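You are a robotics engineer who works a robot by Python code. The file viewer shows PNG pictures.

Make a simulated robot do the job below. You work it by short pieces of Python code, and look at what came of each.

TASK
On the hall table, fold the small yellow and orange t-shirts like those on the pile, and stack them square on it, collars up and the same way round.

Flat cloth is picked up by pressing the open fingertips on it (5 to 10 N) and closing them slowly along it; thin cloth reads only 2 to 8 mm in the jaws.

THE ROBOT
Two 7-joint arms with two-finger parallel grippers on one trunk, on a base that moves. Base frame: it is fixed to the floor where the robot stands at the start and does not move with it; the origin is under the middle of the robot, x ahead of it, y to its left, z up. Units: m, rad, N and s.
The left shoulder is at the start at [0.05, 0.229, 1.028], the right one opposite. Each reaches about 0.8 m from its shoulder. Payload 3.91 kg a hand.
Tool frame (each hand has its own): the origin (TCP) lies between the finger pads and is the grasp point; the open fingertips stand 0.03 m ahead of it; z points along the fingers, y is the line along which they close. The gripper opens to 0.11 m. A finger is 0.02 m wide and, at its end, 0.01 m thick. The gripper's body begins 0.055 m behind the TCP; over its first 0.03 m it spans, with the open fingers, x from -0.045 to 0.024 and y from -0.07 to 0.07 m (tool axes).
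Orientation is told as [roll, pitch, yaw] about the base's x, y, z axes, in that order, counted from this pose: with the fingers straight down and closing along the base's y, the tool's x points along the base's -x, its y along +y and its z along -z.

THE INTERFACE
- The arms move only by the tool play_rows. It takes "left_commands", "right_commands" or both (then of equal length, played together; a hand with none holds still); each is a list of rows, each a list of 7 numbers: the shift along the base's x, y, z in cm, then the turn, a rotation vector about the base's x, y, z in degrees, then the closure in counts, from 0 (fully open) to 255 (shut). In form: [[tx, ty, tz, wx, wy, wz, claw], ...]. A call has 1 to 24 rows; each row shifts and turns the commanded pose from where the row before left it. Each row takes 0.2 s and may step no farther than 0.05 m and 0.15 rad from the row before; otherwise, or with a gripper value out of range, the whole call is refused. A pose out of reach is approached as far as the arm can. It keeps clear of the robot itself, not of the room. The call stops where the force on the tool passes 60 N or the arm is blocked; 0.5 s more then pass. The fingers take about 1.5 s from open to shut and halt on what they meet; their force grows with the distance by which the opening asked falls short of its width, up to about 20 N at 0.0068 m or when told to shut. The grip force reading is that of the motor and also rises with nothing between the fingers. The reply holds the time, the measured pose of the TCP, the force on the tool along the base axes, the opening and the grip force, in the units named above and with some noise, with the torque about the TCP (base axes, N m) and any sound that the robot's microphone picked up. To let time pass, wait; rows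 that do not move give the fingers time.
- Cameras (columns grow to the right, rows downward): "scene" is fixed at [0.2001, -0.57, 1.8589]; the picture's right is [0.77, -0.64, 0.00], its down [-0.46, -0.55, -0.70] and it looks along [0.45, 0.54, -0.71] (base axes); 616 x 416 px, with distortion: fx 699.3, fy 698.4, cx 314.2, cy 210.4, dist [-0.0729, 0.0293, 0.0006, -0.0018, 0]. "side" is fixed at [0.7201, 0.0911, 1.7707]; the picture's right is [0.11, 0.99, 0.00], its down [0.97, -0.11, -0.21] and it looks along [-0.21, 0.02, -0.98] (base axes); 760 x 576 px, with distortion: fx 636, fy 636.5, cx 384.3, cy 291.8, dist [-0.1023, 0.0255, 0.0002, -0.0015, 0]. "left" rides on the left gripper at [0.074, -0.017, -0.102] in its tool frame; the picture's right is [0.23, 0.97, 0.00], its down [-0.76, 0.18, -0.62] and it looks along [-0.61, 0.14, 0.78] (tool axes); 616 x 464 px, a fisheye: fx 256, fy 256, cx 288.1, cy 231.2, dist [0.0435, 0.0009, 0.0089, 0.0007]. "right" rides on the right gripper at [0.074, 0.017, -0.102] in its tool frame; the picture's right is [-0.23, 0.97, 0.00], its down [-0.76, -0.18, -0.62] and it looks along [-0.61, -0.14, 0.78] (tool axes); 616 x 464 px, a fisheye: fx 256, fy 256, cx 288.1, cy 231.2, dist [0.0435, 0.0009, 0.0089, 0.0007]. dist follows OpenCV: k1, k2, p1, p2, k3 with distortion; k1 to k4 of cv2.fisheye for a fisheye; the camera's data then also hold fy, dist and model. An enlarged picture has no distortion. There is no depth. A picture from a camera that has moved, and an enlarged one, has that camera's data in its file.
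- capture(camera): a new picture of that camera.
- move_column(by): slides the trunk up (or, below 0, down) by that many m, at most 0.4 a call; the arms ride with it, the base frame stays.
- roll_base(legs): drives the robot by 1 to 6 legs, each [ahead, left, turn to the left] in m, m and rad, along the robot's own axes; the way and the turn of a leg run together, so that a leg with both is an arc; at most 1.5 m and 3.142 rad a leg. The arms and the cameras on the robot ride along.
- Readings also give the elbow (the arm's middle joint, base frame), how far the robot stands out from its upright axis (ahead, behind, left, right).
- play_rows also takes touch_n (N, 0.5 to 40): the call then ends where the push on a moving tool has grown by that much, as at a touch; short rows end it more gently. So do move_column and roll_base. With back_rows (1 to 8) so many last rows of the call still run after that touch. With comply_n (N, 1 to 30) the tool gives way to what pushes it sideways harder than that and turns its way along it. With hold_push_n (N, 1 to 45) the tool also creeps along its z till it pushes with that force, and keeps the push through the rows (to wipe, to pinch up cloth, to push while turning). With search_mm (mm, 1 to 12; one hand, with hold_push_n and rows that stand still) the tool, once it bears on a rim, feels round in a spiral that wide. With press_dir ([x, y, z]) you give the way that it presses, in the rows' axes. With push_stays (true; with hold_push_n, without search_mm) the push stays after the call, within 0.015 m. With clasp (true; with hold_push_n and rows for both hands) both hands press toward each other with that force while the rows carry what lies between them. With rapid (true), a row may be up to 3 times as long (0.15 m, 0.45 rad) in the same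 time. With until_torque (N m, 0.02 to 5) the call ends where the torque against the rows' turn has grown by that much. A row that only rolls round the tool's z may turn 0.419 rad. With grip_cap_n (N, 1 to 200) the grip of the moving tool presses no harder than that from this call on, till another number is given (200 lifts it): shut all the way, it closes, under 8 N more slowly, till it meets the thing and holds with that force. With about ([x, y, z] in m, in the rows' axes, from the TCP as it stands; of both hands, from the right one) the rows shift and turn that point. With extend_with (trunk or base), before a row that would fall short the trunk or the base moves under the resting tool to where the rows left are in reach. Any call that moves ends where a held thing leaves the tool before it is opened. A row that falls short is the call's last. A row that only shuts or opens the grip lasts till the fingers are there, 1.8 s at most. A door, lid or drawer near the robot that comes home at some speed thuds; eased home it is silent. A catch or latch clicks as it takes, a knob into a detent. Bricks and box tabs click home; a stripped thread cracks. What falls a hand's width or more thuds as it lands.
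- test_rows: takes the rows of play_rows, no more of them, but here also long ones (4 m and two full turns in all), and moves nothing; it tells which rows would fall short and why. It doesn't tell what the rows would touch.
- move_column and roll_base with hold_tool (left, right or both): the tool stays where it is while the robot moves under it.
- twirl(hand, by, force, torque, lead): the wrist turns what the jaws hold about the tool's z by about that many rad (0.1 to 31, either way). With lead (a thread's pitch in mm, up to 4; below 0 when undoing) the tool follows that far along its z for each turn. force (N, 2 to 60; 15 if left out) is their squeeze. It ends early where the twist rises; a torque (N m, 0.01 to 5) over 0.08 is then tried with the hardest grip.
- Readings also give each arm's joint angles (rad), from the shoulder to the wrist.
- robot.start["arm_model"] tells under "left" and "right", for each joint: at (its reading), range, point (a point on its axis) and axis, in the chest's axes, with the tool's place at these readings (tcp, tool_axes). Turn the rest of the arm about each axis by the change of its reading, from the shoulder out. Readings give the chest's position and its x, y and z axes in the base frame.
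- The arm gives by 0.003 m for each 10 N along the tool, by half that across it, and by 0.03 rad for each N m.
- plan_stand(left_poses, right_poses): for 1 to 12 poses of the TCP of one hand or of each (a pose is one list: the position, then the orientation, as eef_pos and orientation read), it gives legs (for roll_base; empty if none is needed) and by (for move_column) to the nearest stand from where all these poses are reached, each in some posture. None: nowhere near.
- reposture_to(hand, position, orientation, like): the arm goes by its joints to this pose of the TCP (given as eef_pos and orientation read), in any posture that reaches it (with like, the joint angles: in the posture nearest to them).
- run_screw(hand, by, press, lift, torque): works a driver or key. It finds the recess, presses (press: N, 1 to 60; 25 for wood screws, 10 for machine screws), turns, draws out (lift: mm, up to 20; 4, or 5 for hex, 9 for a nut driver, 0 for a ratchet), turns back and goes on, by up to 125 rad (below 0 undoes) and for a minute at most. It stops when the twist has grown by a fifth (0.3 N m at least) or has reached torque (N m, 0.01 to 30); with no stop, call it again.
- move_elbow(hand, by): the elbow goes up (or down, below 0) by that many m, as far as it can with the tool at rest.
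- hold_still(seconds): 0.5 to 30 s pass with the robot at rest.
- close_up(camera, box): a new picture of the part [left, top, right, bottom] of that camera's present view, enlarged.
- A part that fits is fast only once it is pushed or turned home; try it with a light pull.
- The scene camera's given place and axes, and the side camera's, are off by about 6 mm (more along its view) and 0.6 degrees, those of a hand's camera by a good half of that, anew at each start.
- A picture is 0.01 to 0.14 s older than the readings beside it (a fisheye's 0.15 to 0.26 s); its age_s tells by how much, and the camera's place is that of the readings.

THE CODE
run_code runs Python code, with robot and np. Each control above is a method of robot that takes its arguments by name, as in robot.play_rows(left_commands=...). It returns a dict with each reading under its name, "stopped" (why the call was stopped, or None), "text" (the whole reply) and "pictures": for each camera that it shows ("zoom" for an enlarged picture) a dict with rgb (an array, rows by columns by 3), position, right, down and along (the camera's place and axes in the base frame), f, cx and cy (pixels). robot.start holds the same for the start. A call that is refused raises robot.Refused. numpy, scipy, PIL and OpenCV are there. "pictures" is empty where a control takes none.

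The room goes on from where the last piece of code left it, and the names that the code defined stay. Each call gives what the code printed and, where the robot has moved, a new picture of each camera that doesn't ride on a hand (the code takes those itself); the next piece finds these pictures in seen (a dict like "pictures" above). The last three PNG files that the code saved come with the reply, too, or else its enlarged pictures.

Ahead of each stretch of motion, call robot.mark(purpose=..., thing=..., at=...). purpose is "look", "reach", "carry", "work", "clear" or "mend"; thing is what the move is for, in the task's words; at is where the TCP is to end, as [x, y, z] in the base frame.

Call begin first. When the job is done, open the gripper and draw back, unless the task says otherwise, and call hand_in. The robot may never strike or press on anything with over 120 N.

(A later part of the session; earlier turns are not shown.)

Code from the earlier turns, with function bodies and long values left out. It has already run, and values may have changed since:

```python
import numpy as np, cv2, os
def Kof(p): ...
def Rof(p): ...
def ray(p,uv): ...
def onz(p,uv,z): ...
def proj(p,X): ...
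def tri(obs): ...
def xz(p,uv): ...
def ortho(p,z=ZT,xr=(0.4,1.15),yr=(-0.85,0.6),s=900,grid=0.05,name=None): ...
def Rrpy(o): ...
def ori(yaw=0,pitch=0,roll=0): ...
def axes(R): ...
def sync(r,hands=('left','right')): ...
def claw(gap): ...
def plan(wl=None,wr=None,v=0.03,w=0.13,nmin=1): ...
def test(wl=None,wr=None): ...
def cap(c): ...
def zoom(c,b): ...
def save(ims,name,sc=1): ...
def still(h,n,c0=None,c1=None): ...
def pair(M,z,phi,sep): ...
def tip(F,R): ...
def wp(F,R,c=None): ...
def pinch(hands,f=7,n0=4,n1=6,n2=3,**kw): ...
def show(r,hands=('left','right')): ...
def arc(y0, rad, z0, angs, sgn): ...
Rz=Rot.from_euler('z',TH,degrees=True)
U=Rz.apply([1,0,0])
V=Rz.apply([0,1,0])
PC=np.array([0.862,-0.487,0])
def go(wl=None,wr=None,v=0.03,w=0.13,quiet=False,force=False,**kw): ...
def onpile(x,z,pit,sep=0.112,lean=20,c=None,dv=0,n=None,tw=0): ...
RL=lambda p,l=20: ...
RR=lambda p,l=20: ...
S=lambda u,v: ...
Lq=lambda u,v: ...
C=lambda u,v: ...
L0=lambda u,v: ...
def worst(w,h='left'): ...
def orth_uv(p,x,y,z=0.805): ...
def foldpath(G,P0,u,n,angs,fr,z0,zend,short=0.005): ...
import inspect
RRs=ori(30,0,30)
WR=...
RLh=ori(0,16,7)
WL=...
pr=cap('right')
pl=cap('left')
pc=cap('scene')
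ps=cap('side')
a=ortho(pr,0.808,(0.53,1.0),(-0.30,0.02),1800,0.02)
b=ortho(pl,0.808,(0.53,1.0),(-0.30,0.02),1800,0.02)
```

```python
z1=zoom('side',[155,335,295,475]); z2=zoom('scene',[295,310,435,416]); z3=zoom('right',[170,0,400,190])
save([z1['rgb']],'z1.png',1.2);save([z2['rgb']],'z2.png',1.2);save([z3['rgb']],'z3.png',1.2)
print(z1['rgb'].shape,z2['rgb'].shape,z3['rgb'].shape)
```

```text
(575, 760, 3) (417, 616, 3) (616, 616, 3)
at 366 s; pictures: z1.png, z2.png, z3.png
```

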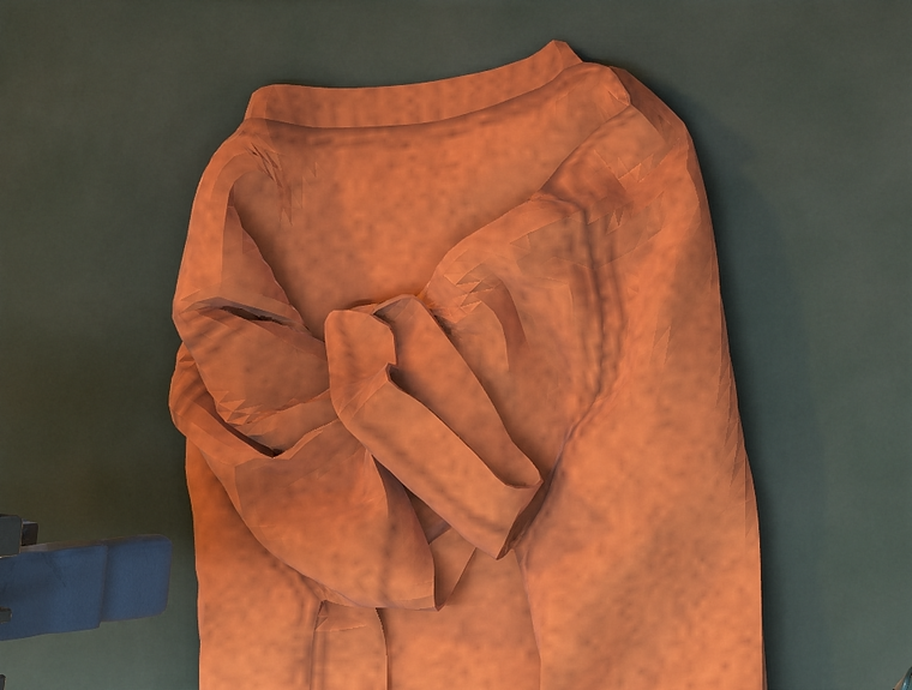

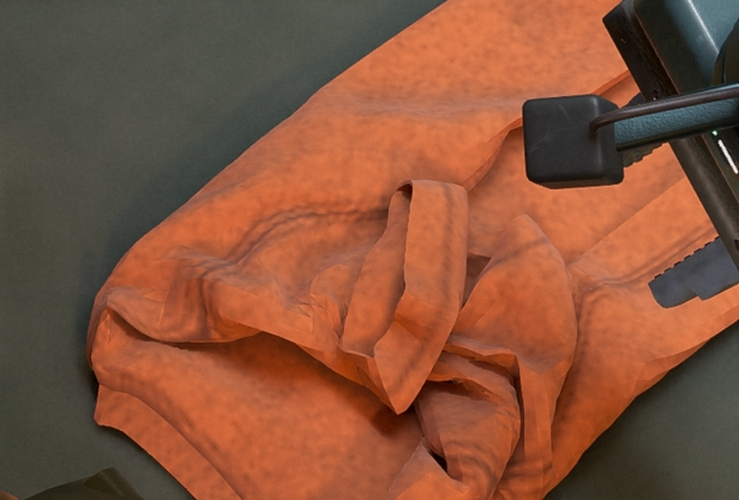

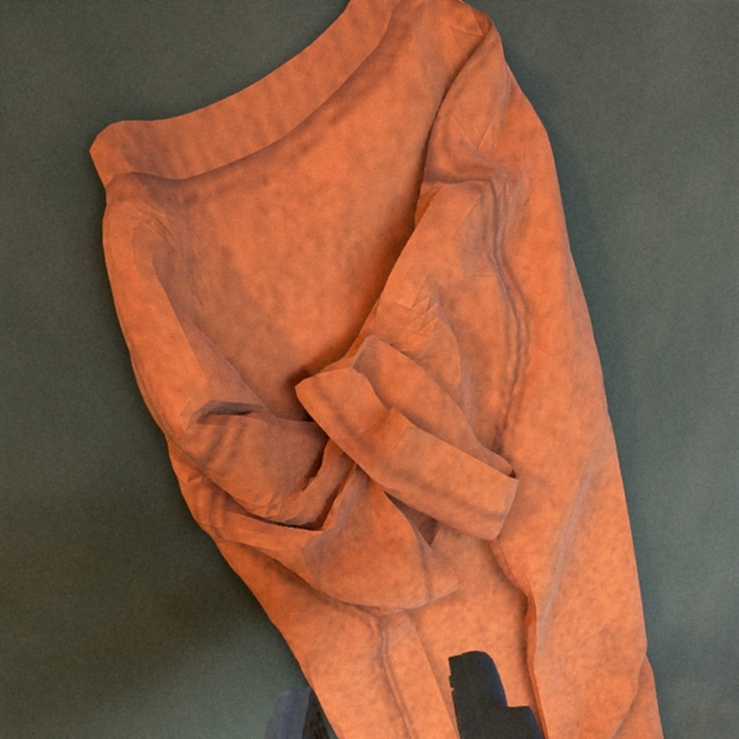

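```python
k=1/1.2
def T(*a): 
    print(tri([(p,np.array(uv)*k) for p,uv in a]))
T((z1,(330,312)),(z2,(398,414)),(z3,(296,388)))  # left cuff top corner
T((z1,(543,482)),(z2,(412,181)),(z3,(518,478)))
T((z1,(190,305)),(z3,(195,417)))
T((z1,(272,458)),(z2,(516,355)),(z3,(318,530)))
T((z1,(437,608)),(z2,(525,214)),(z3,(457,588)))
T((z1,(255,90)),(z3,(100,135)))
T((z1,(540,194)),(z2,(215,283)),(z3,(440,185)))
```

```text
(array([ 0.646066  , -0.18129997,  0.81382305]), [0.0031, 0.0013, 0.0031])
(array([ 0.70714122, -0.11717329,  0.82677223]), [0.0009, 0.0027, 0.0032])
(array([ 0.64003017, -0.21990686,  0.82623691]), [0.0032, 0.0032])
(array([ 0.68820701, -0.19694792,  0.82639469]), [0.0035, 0.0025, 0.0043])
(array([ 0.73828158, -0.15152678,  0.81517303]), [0.0035, 0.0014, 0.003])
(array([ 0.57402889, -0.20359619,  0.81107982]), [0.0035, 0.0035])
(array([ 0.61979721, -0.11243425,  0.83037598]), [0.0023, 0.0069, 0.0085])
at 366 s; pictures: none, as the robot has not moved
```

```python
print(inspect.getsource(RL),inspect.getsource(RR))
yl,yr=-0.085,-0.202;xg=0.925
c=claw(0.045)
WL=[wp([0.915,-0.07,0.885],ori(70,3,-16),c),wp([xg,yl,0.85],ori(90,0,-20),c)]
WR=[wp([0.86,-0.225,0.90],ori(-65,0,20),c),wp([xg,yr,0.85],ori(-90,0,20),c)]
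def half(xg,xe,zs=0.808,ze=0.832,angs=(20,45,70,95,120,145),pit=(0,4,8,13,18,22,25),fr=(1,.98,.96,.94,.94,.96)):
    xf=(xg+xe)/2;rad=(xg-xe)/2;P=[]
    for a,f in zip(angs,fr): P.append((xf+rad*f*np.cos(np.radians(a)),zs+rad*f*np.sin(np.radians(a))))
    P.append((xe,ze))
    return [wp([x,yl,z+0.003],ori(90,p,-20),255) for (x,z),p in zip(P,pit)],[wp([x,yr,z],ori(-90,p,20),255) for (x,z),p in zip(P,pit)],P
HL,HR,P=half(xg,0.625)
print(np.round(P,3))
test(WL+[wp([xg,yl,0.805],ori(90,0,-20),c)]+HL,WR+[wp([xg,yr,0.802],ori(-90,0,20),c)]+HR)
```

```text
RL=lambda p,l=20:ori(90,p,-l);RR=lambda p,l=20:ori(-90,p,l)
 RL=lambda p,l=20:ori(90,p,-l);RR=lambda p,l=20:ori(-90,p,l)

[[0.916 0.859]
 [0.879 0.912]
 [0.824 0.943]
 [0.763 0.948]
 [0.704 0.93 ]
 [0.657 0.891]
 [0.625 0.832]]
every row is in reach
at 366 s; pictures: scene, side
```

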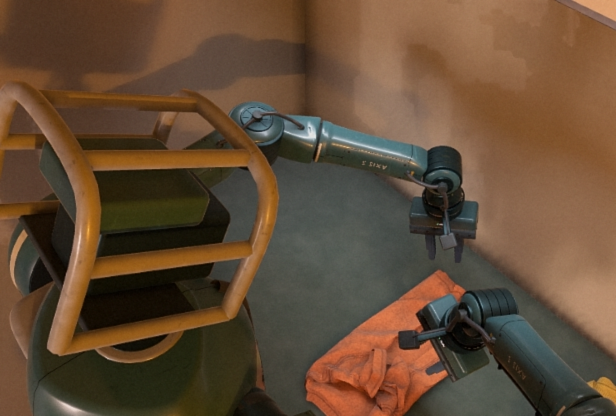

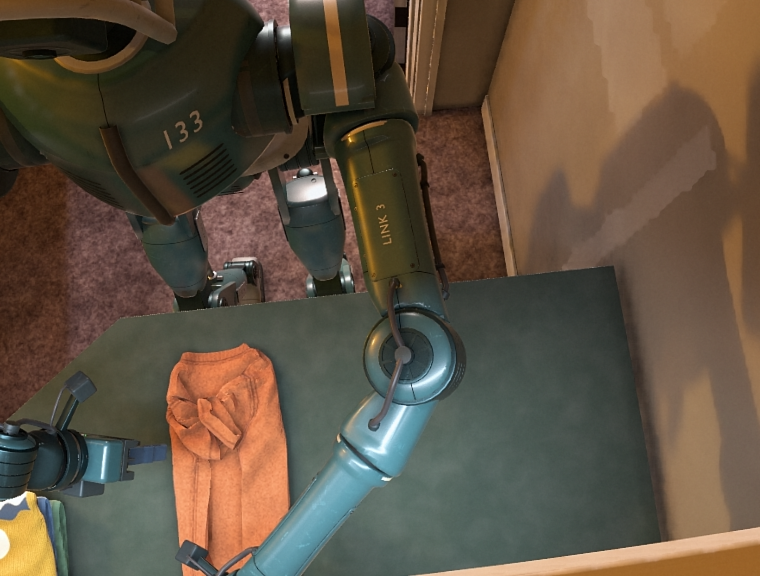

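```python
robot.mark(purpose='reach',thing="orange t-shirt's hem",at=[0.925,-0.212,0.836])
WL[-1]=wp([xg,yl,0.84],ori(90,0,-20),c);WR[-1]=wp([xg,yr,0.84],ori(-90,0,20),c)
r=go(WL,WR,v=0.035)
pr=cap('right');pl=cap('left'); save([pr['rgb'],pl['rgb']],'r.png',1.2)
a=ortho(pr,0.808,(0.8,1.0),(-0.28,-0.02),2400,0.02)
b=ortho(pl,0.808,(0.8,1.0),(-0.28,-0.02),2400,0.02)
save([a,b],'o2.png',1)
```

```text
t 369.0 stopped None base [0.3031, -0.1286, 0.013] chest z 1.1703
  left tips [0.9239, -0.0845, 0.8395] [0.0, 20.0, 90.0] F [-0.5, 0.2, 0.7] gap 0.0456 g 0.1 elb [0.65, 0.1, 1.11] q [1.4, 0.1, -1.7, 0.5, -1.2, 1.2, -1.2]
  right tips [0.9253, -0.2022, 0.8394] [-0.0, 20.0, -90.0] F [-0.1, -0.3, -0.2] gap 0.0445 g 0.1 elb [0.66, -0.38, 1.13] q [1.5, 0.1, -2.0, 0.6, -1.0, 1.1, -1.3]
at 369 s; pictures: scene, side, r.png, o2.png
```

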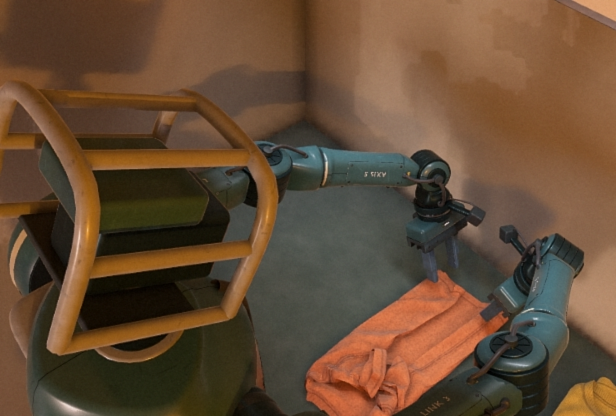

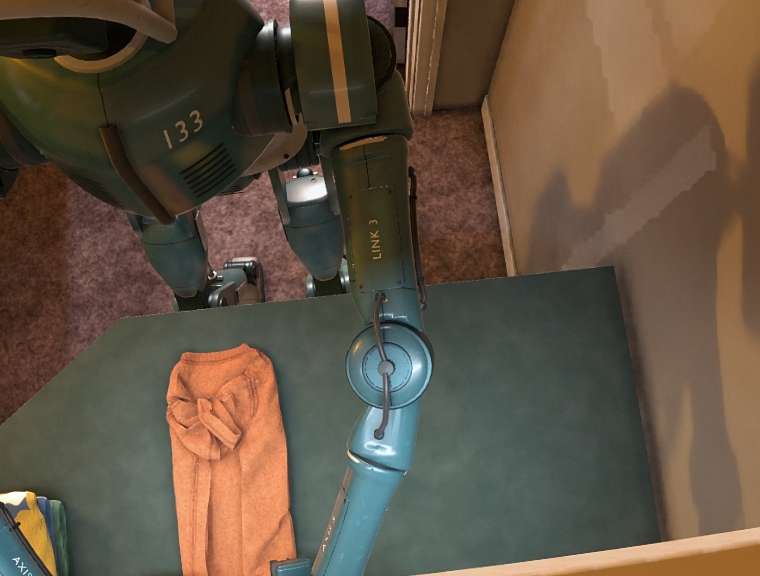

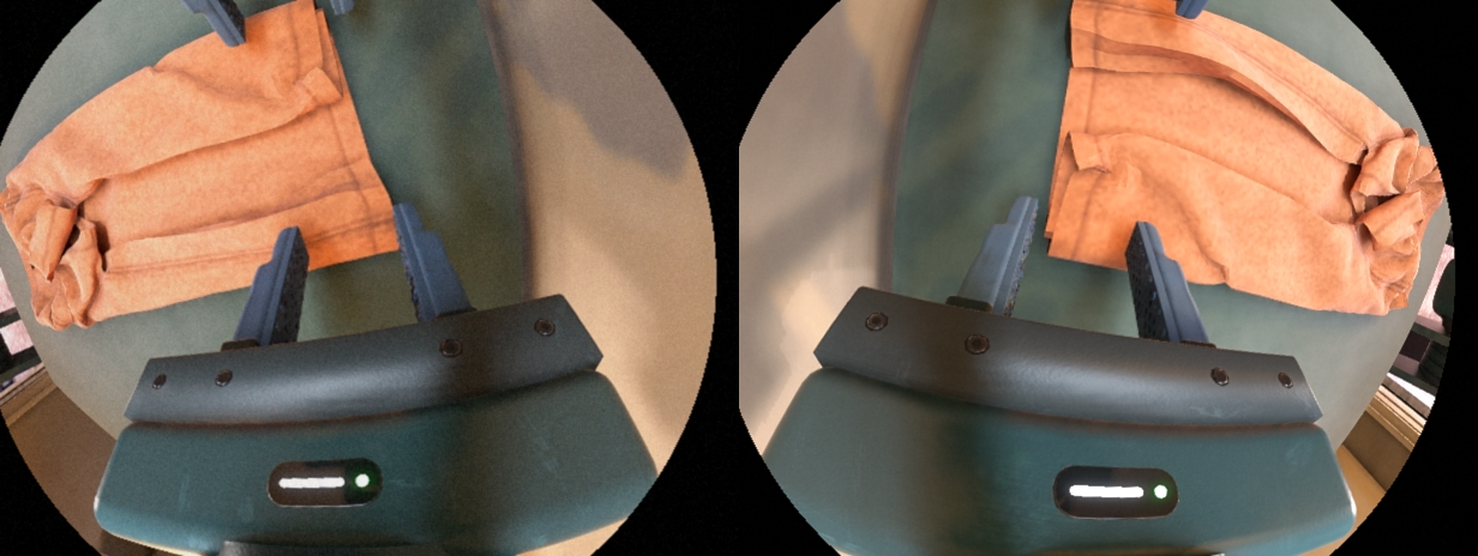

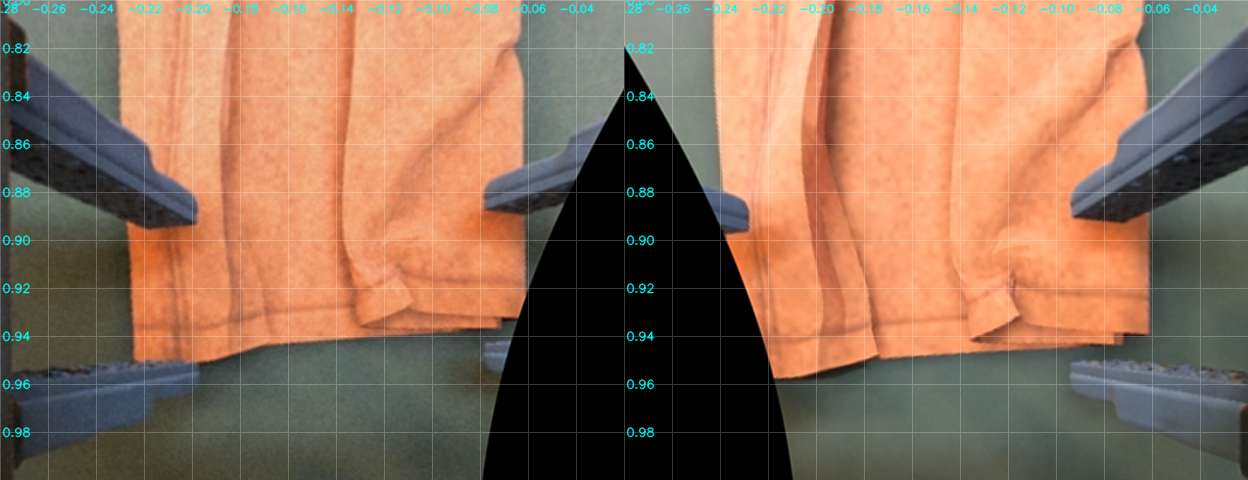

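```python
xl,xr_=0.918,0.925
r=go([(*wp([xl,yl,0.814],ori(90,0,-20),c),2)],[(*wp([xr_,yr,0.811],ori(-90,0,20),c),2)],quiet=True)
r=pinch(['left','right'],7,4,8,3)
print(r['stopped'])
r=go([(None,None,255,2)],[(None,None,255,2)])
pr=cap('right');pl=cap('left'); save([pr['rgb'],pl['rgb']],'r.png',1.2)
ps=cap('side');b=ortho(ps,0.808,(0.53,1.0),(-0.30,0.02),1800,0.02,'o1.png')
```

```text
t 378.6 stopped None base [0.3031, -0.1286, 0.013] chest z 1.1704
  left tips [0.9161, -0.0871, 0.8108] [0.0, 20.0, 90.0] F [-3.3, 1.1, 6.1] gap 0.0071 g 6.9 elb [0.65, 0.1, 1.1] q [1.3, 0.0, -1.7, 0.5, -1.2, 1.2, -1.2]
  right tips [0.9251, -0.1983, 0.8042] [0.0, 20.0, -90.0] F [-1.3, -1.2, 7.5] gap 0.0065 g 4.8 elb [0.66, -0.36, 1.1] q [1.4, 0.1, -1.9, 0.5, -1.0, 1.1, -1.3]
None
t 379.3 stopped None base [0.3031, -0.1286, 0.013] chest z 1.1704
  left tips [0.9161, -0.0871, 0.8108] [0.0, 20.0, 90.0] F [-3.6, 1.3, 6.9] gap 0.0071 g 6.7 elb [0.65, 0.1, 1.1] q [1.3, 0.0, -1.7, 0.5, -1.2, 1.2, -1.2]
  right tips [0.9251, -0.1983, 0.8042] [0.0, 20.0, -90.0] F [-1.0, -1.2, 7.5] gap 0.0065 g 4.8 elb [0.66, -0.36, 1.1] q [1.4, 0.1, -1.9, 0.5, -1.0, 1.1, -1.3]
at 380 s; pictures: scene, side, r.png, o1.png
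```

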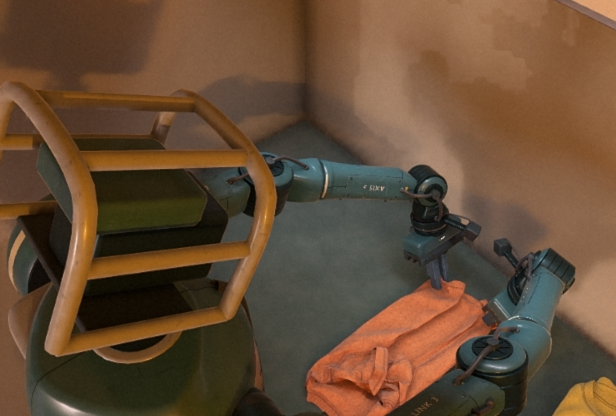

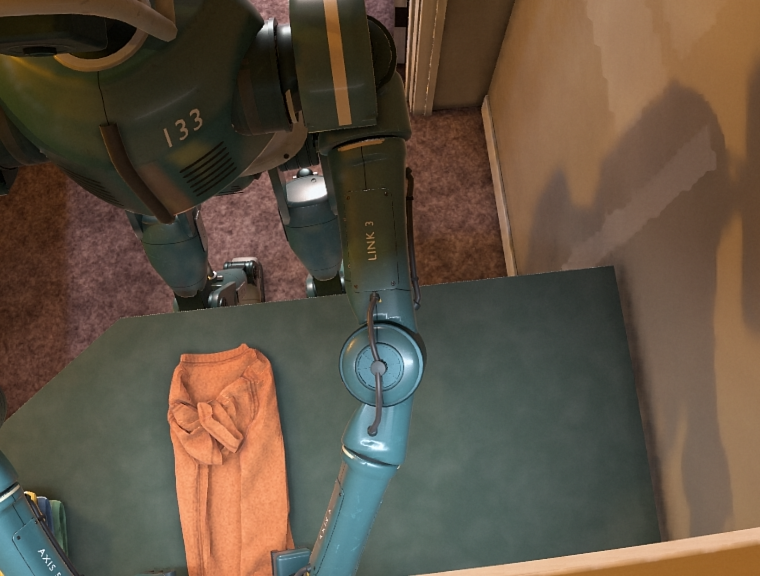

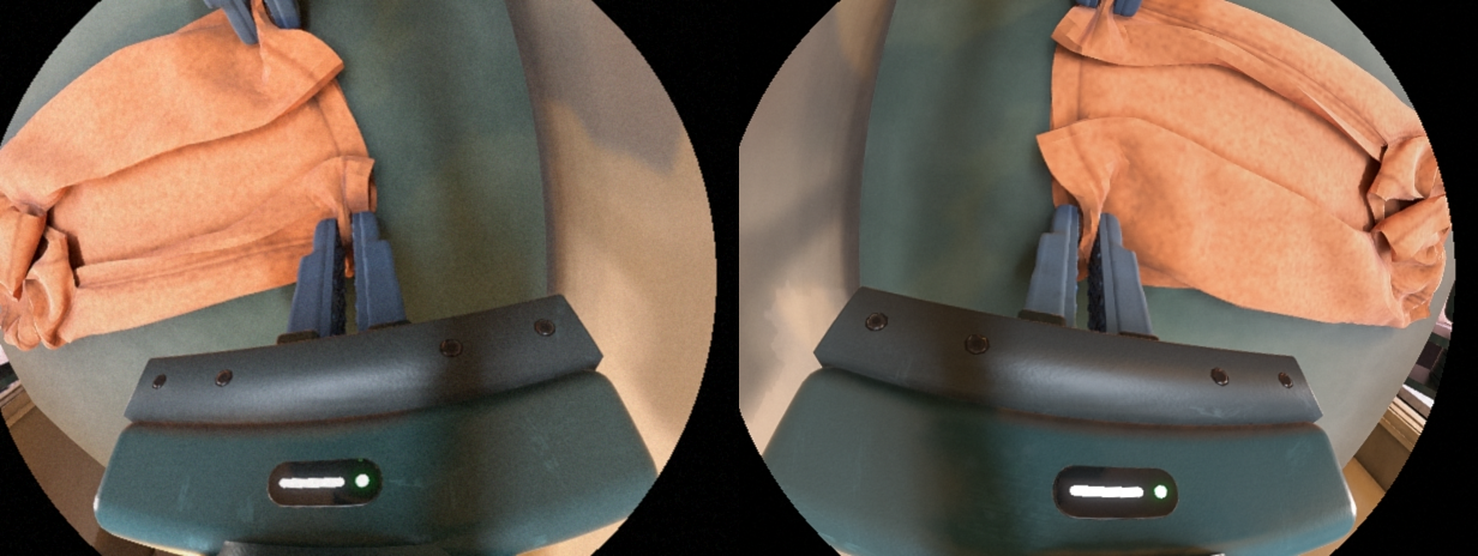

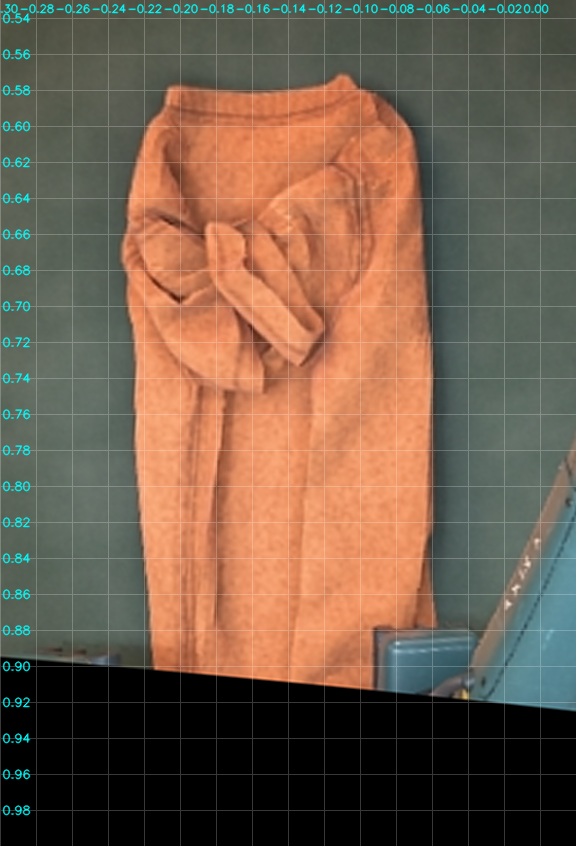

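```python
yl,yr=-0.085,-0.200
HL,_,P=half(0.917,0.630); _,HR,P2=half(0.925,0.624)
robot.mark(purpose='work',thing='orange t-shirt: fold in half',at=[0.612,-0.21,0.858])
r=go(HL[:3],HR[:3],v=0.025)
pr=cap('right');pl=cap('left'); save([pr['rgb'],pl['rgb']],'r.png',1.2)
z2=zoom('scene',[290,220,530,416]);save([z2['rgb']],'z2.png',1.4)
```

```text
t 382.6 stopped None base [0.3031, -0.1286, 0.013] chest z 1.1706
  left tips [0.8219, -0.0839, 0.9385] [-8.0, 20.0, 90.0] F [-0.2, 0.7, 0.4] gap 0.0063 g 4.4 elb [0.62, 0.24, 1.19] q [1.7, 0.5, -1.8, 1.6, -1.4, 1.0, -0.5]
  right tips [0.8235, -0.2014, 0.9414] [8.0, 20.0, -90.0] F [0.2, -0.2, -0.2] gap 0.0056 g 3.3 elb [0.62, -0.5, 1.25] q [1.9, 0.5, -2.1, 1.6, -1.2, 0.8, -0.6]
at 383 s; pictures: scene, side, r.png, z2.png
```

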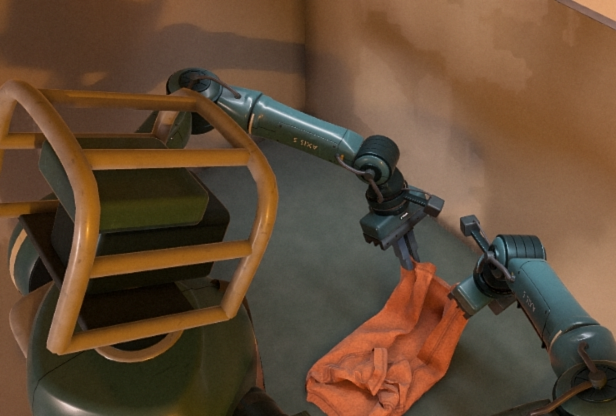

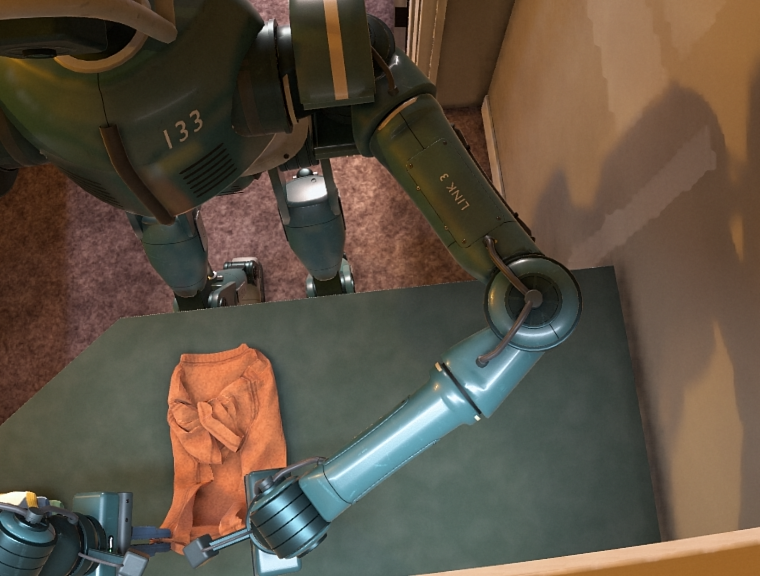

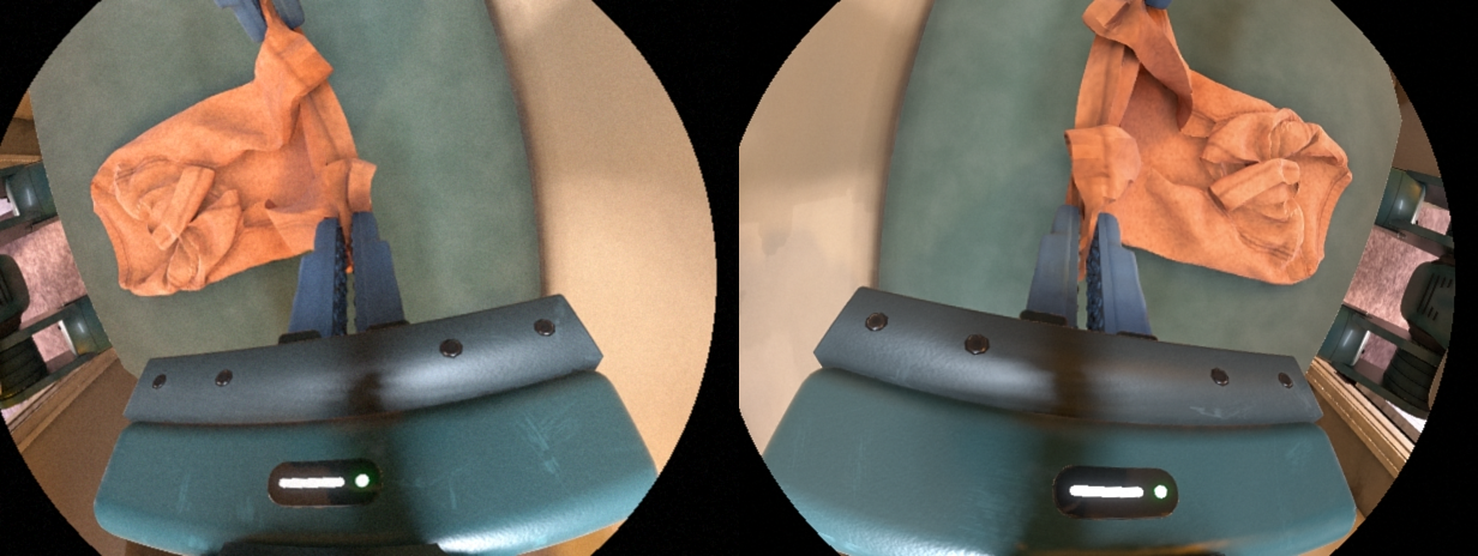

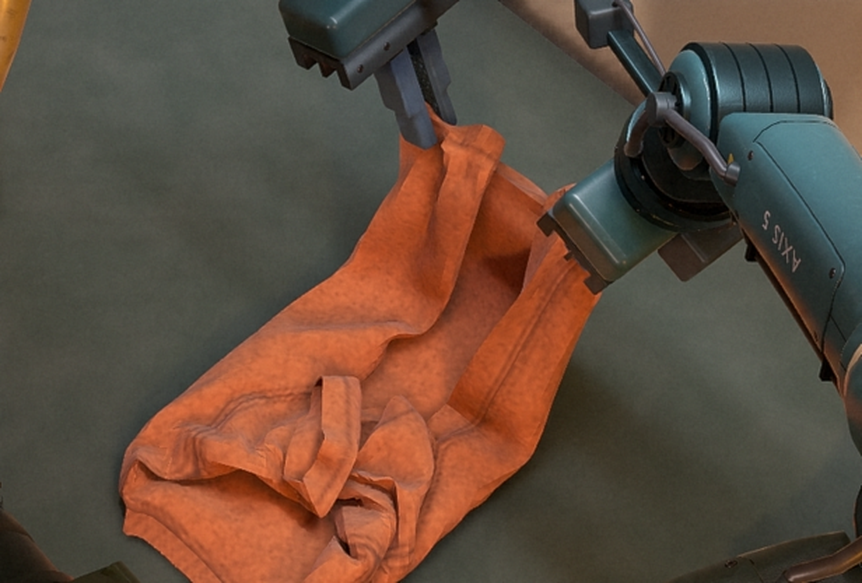

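```python
pit=(0,4,8,13,18,22,25)
dy=[0,0,0,0.005,0.009,0.012,0.012]
HL=[wp([x,yl+d,z+0.003],ori(90,p,-20),255) for (x,z),p,d in zip(P,pit,dy)]
HR=[wp([x,yr-d,z],ori(-90,p,20),255) for (x,z),p,d in zip(P2,pit,dy)]
HL[-1]=wp([0.633,yl+0.012,0.848],ori(90,25,-20),255);HR[-1]=wp([0.628,yr-0.012,0.846],ori(-90,25,20),255)
print(worst(HL[3:]))
r=go(HL[3:],HR[3:],v=0.025)
pr=cap('right');pl=cap('left'); save([pr['rgb'],pl['rgb']],'r.png',1.2)
pc=cap('scene');ps=cap('side')
a=ortho(pc,0.815,(0.53,0.85),(-0.30,0.02),1800,0.02)
b=ortho(ps,0.815,(0.53,0.85),(-0.30,0.02),1800,0.02)
save([a,b],'o1.png',1)
a=ortho(pr,0.815,(0.53,0.85),(-0.30,0.02),1800,0.02)
b=ortho(pl,0.815,(0.53,0.85),(-0.30,0.02),1800,0.02)
save([a,b],'o2.png',1)
```

```text
Traceback (most recent call last):
  File "code105", line 6, in <module>
    print(worst(HL[3:]))
          ~~~~~^^^^^^^^
  File "code59", line 5, in worst
    W=np.array(w[0])-0.19*axes(w[1])[:,2];d=np.linalg.norm(W-sh);n=(W-sh)/d
      ~~~~~~~~^^^^^^
ValueError: setting an array element with a sequence. The requested array has an inhomogeneous shape after 1 dimensions. The detected shape was (3,) + inhomogeneous part.
at 383 s; pictures: none, as the robot has not moved
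```

```python
print([worst(w) for w in HL[3:]])
r=go(HL[3:],HR[3:],v=0.025)
pr=cap('right');pl=cap('left'); save([pr['rgb'],pl['rgb']],'r.png',1.2)
pc=cap('scene');ps=cap('side')
a=ortho(pc,0.815,(0.53,0.85),(-0.30,0.02),1800,0.02)
b=ortho(ps,0.815,(0.53,0.85),(-0.30,0.02),1800,0.02)
save([a,b],'o1.png',1)
a=ortho(pr,0.815,(0.53,0.85),(-0.30,0.02),1800,0.02)
b=ortho(pl,0.815,(0.53,0.85),(-0.30,0.02),1800,0.02)
save([a,b],'o2.png',1)
```

```text
[(np.float64(0.38), np.float64(0.276)), (np.float64(0.311), np.float64(0.295)), (np.float64(0.267), np.float64(0.302)), (np.float64(0.256), np.float64(0.301))]
t 386.3 stopped None base [0.3032, -0.1286, 0.013] chest z 1.1697
  left tips [0.634, -0.0723, 0.8464] [-25.0, 20.0, 90.0] F [0.0, -1.3, 0.1] gap 0.0061 g 4.6 elb [0.6, 0.28, 1.13] q [1.4, 0.7, -2.1, 2.4, -2.6, 1.1, 0.5]
  right tips [0.6279, -0.2133, 0.8433] [25.0, 20.0, -90.0] F [0.3, 1.4, 0.3] gap 0.0032 g 20.6 elb [0.59, -0.56, 1.14] q [1.5, 0.8, -2.1, 2.5, -2.7, 1.1, 0.6]
at 387 s; pictures: scene, side, r.png, o1.png, o2.png
```

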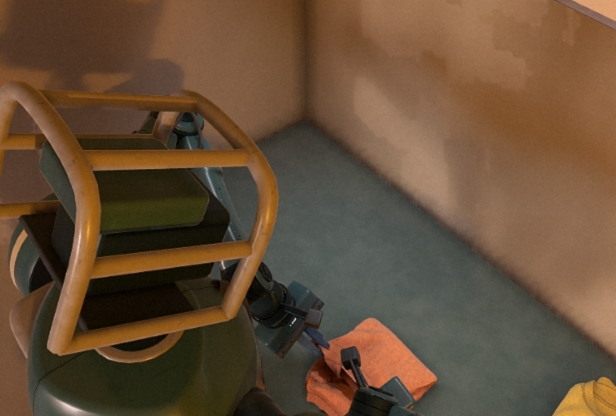

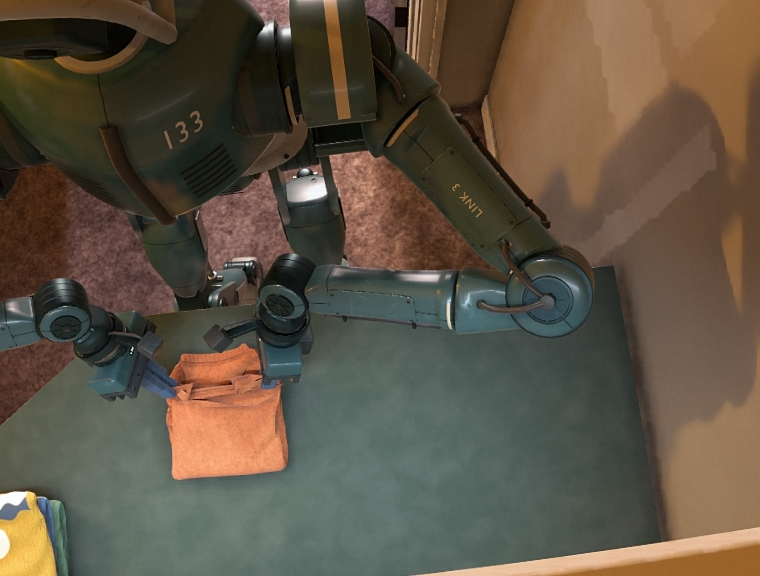

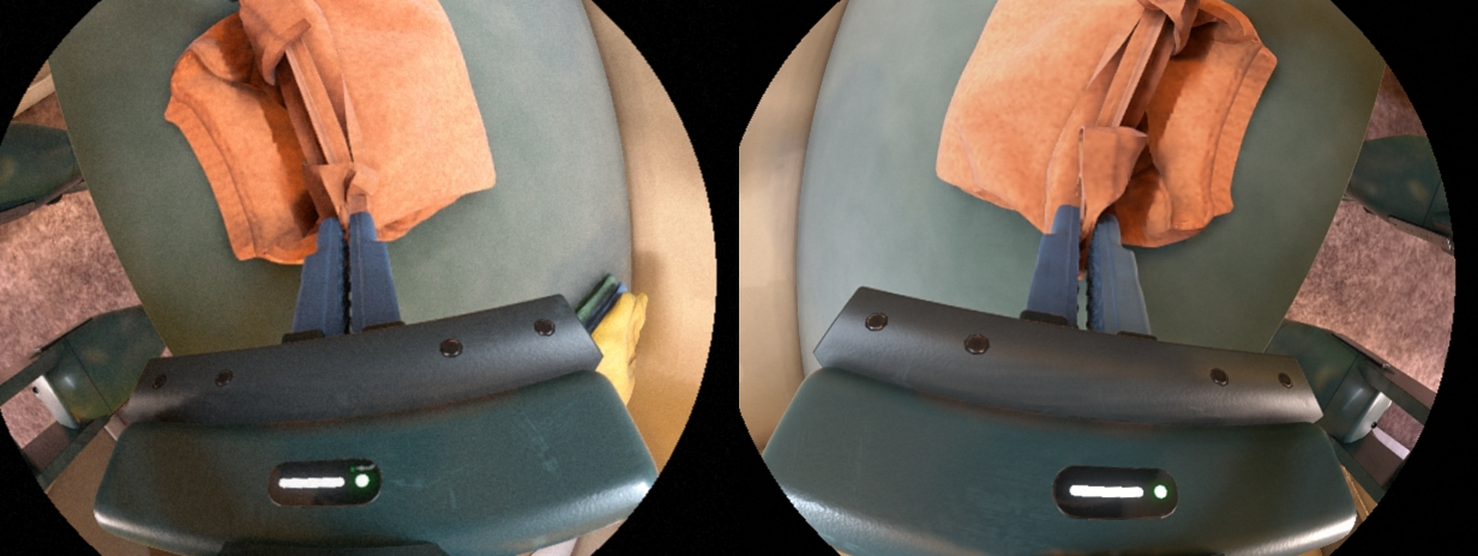

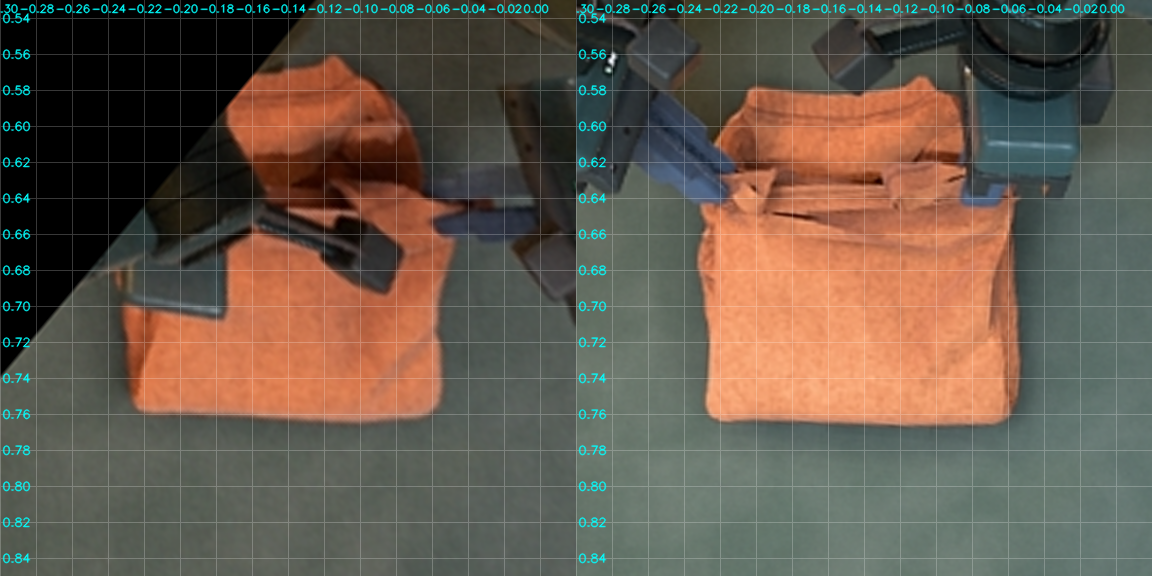

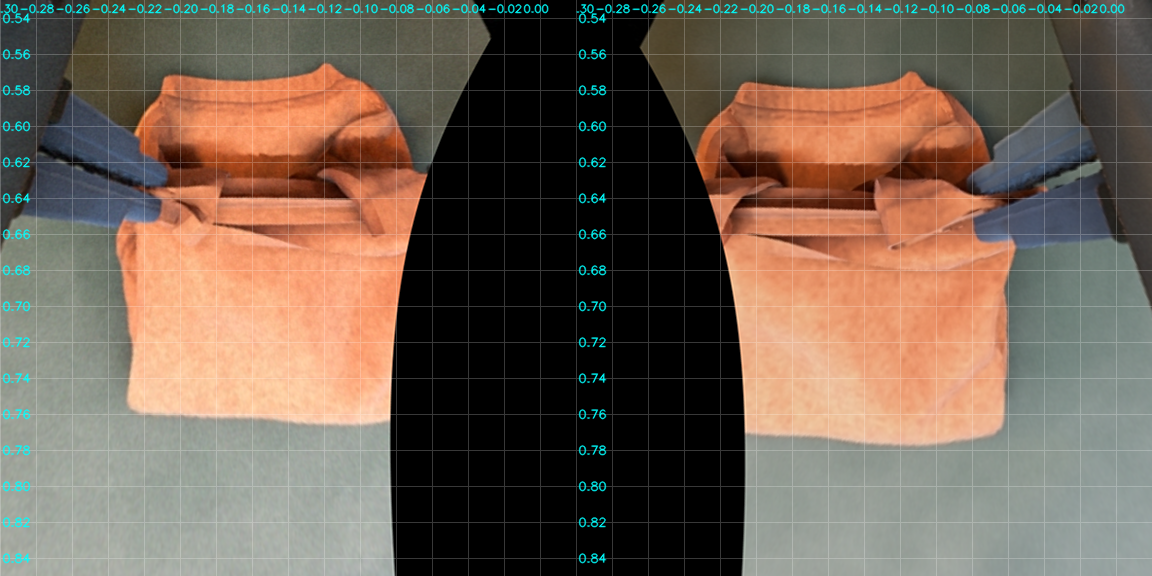

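```python
c3=claw(0.03)
WL=[(*wp([0.625,-0.077,0.838],ori(90,24,-20),255),2),(None,None,c3,4),(None,None,c3,1),wp([0.622,-0.066,0.872],ori(90,15,-20),c3),wp([0.69,-0.07,0.90],ori(90,3,-20),claw(0.046))]
WR=[(*wp([0.623,-0.209,0.835],ori(-90,24,20),255),2),(None,None,c3,4),(None,None,c3,1),wp([0.620,-0.220,0.870],ori(-90,15,20),c3),wp([0.69,-0.215,0.90],ori(-90,3,20),claw(0.046))]
test(WL,WR)
robot.mark(purpose='clear',thing='orange t-shirt',at=[0.69,-0.225,0.928])
r=go(WL,WR,v=0.025)
def look(z=0.82,xr=(0.53,0.85),yr=(-0.30,0.02),s=1800):
    global pr,pl,pc,ps
    pr=cap('right');pl=cap('left'); save([pr['rgb'],pl['rgb']],'r.png',1.2)
    pc=cap('scene');ps=cap('side')
    save([ortho(pc,z,xr,yr,s,0.02),ortho(ps,z,xr,yr,s,0.02)],'o1.png',1)
    save([ortho(pr,z,xr,yr,s,0.02),ortho(pl,z,xr,yr,s,0.02)],'o2.png',1)
look()
```

```text
every row is in reach
t 399.3 stopped None base [0.3031, -0.1286, 0.013] chest z 1.171
  left tips [0.6904, -0.0691, 0.8983] [-3.0, 20.0, 90.0] F [-0.4, 0.6, 0.4] gap 0.0459 g 0.1 elb [0.6, 0.28, 1.2] q [1.7, 0.7, -2.0, 2.1, -1.6, 0.9, -0.2]
  right tips [0.6905, -0.2165, 0.8966] [3.0, 20.0, -90.0] F [0.1, -0.2, 0.0] gap 0.0456 g 0.0 elb [0.59, -0.55, 1.22] q [1.8, 0.7, -2.1, 2.1, -1.5, 0.8, -0.3]
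at 399 s; pictures: scene, side, r.png, o1.png, o2.png
```

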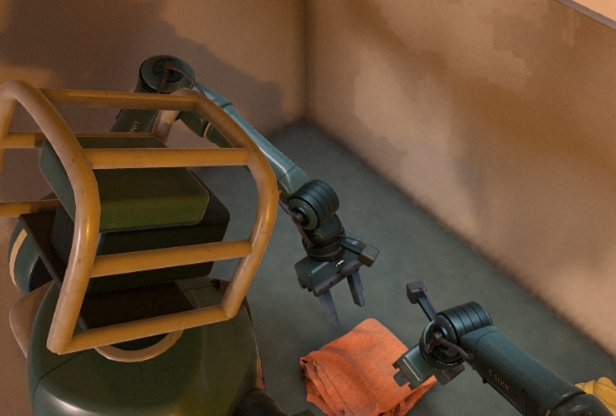

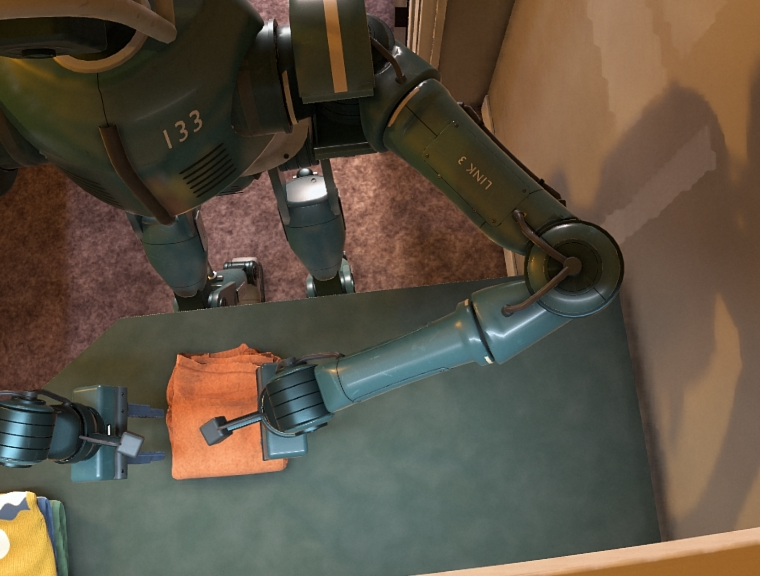

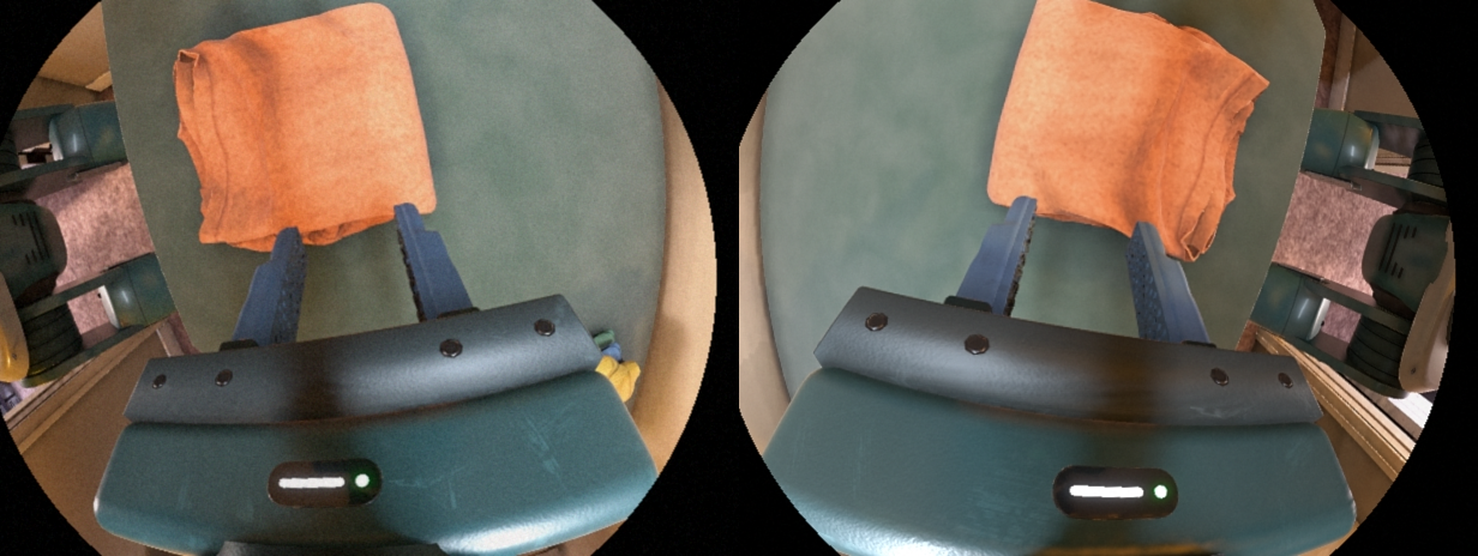

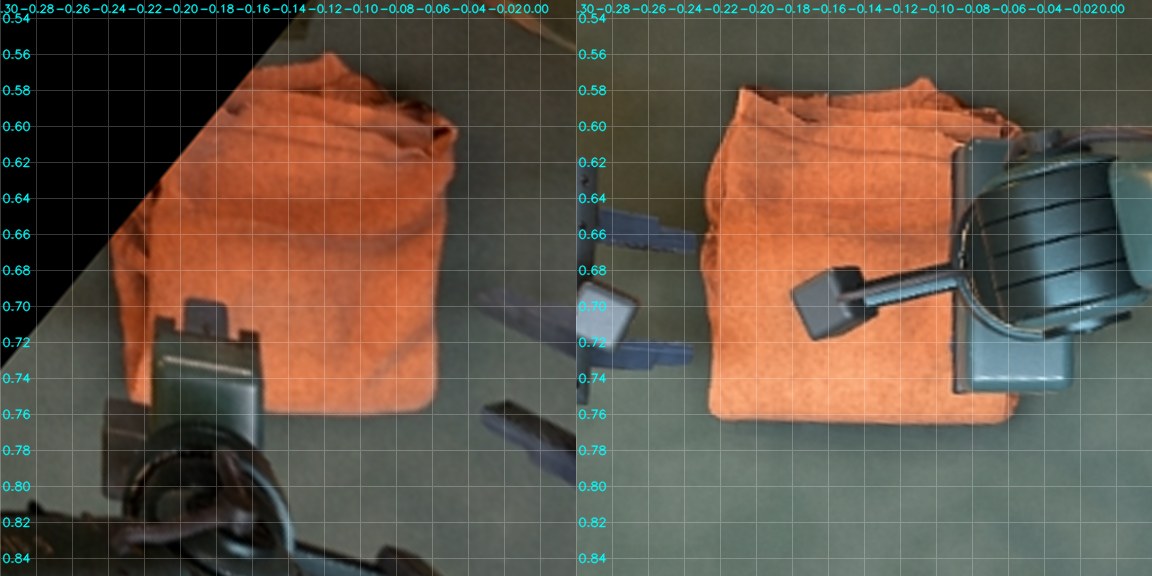

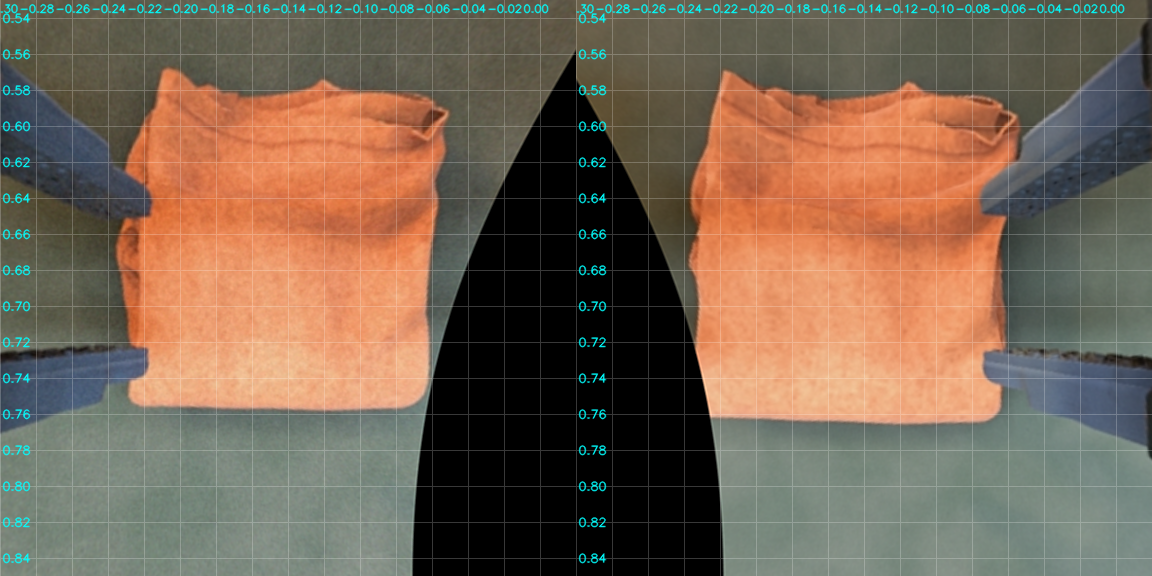

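```python
print(PC,U,V,Rz.as_euler('xyz',degrees=True))
c46=claw(0.046)
RLg,RRg=ori(90,-8,-20),ori(-90,-8,20)
WL=[wp([0.742,-0.078,0.865],RLg,c46),(*wp([0.748,-0.085,0.835],RLg,c46),2),(*wp([0.747,-0.087,0.818],RLg,c46),2)]
WR=[wp([0.738,-0.210,0.863],RRg,c46),(*wp([0.743,-0.203,0.832],RRg,c46),2),(*wp([0.742,-0.201,0.814],RRg,c46),2)]
robot.mark(purpose='reach',thing='folded orange t-shirt',at=[0.746,-0.21,0.835])
r=go(WL,WR,v=0.025)
pr=cap('right');pl=cap('left'); save([pr['rgb'],pl['rgb']],'r.png',1.2)
```

```text
[ 0.862 -0.487  0.   ] [0.99691733 0.0784591  0.        ] [-0.0784591   0.99691733  0.        ] [0.  0.  4.5]
t 401.2 stopped None base [0.3032, -0.1286, 0.013] chest z 1.1708
  left tips [0.7478, -0.0855, 0.8155] [8.0, 20.0, 90.0] F [-0.3, 0.8, 0.9] gap 0.0459 g 0.1 elb [0.63, 0.22, 1.14] q [1.5, 0.5, -1.9, 1.5, -1.3, 0.9, -0.7]
  right tips [0.7417, -0.2029, 0.8107] [-8.0, 20.0, -90.0] F [0.1, -0.1, 0.5] gap 0.0456 g 0.1 elb [0.63, -0.5, 1.16] q [1.6, 0.5, -2.1, 1.6, -1.2, 0.9, -0.7]
at 401 s; pictures: scene, side, r.png
```

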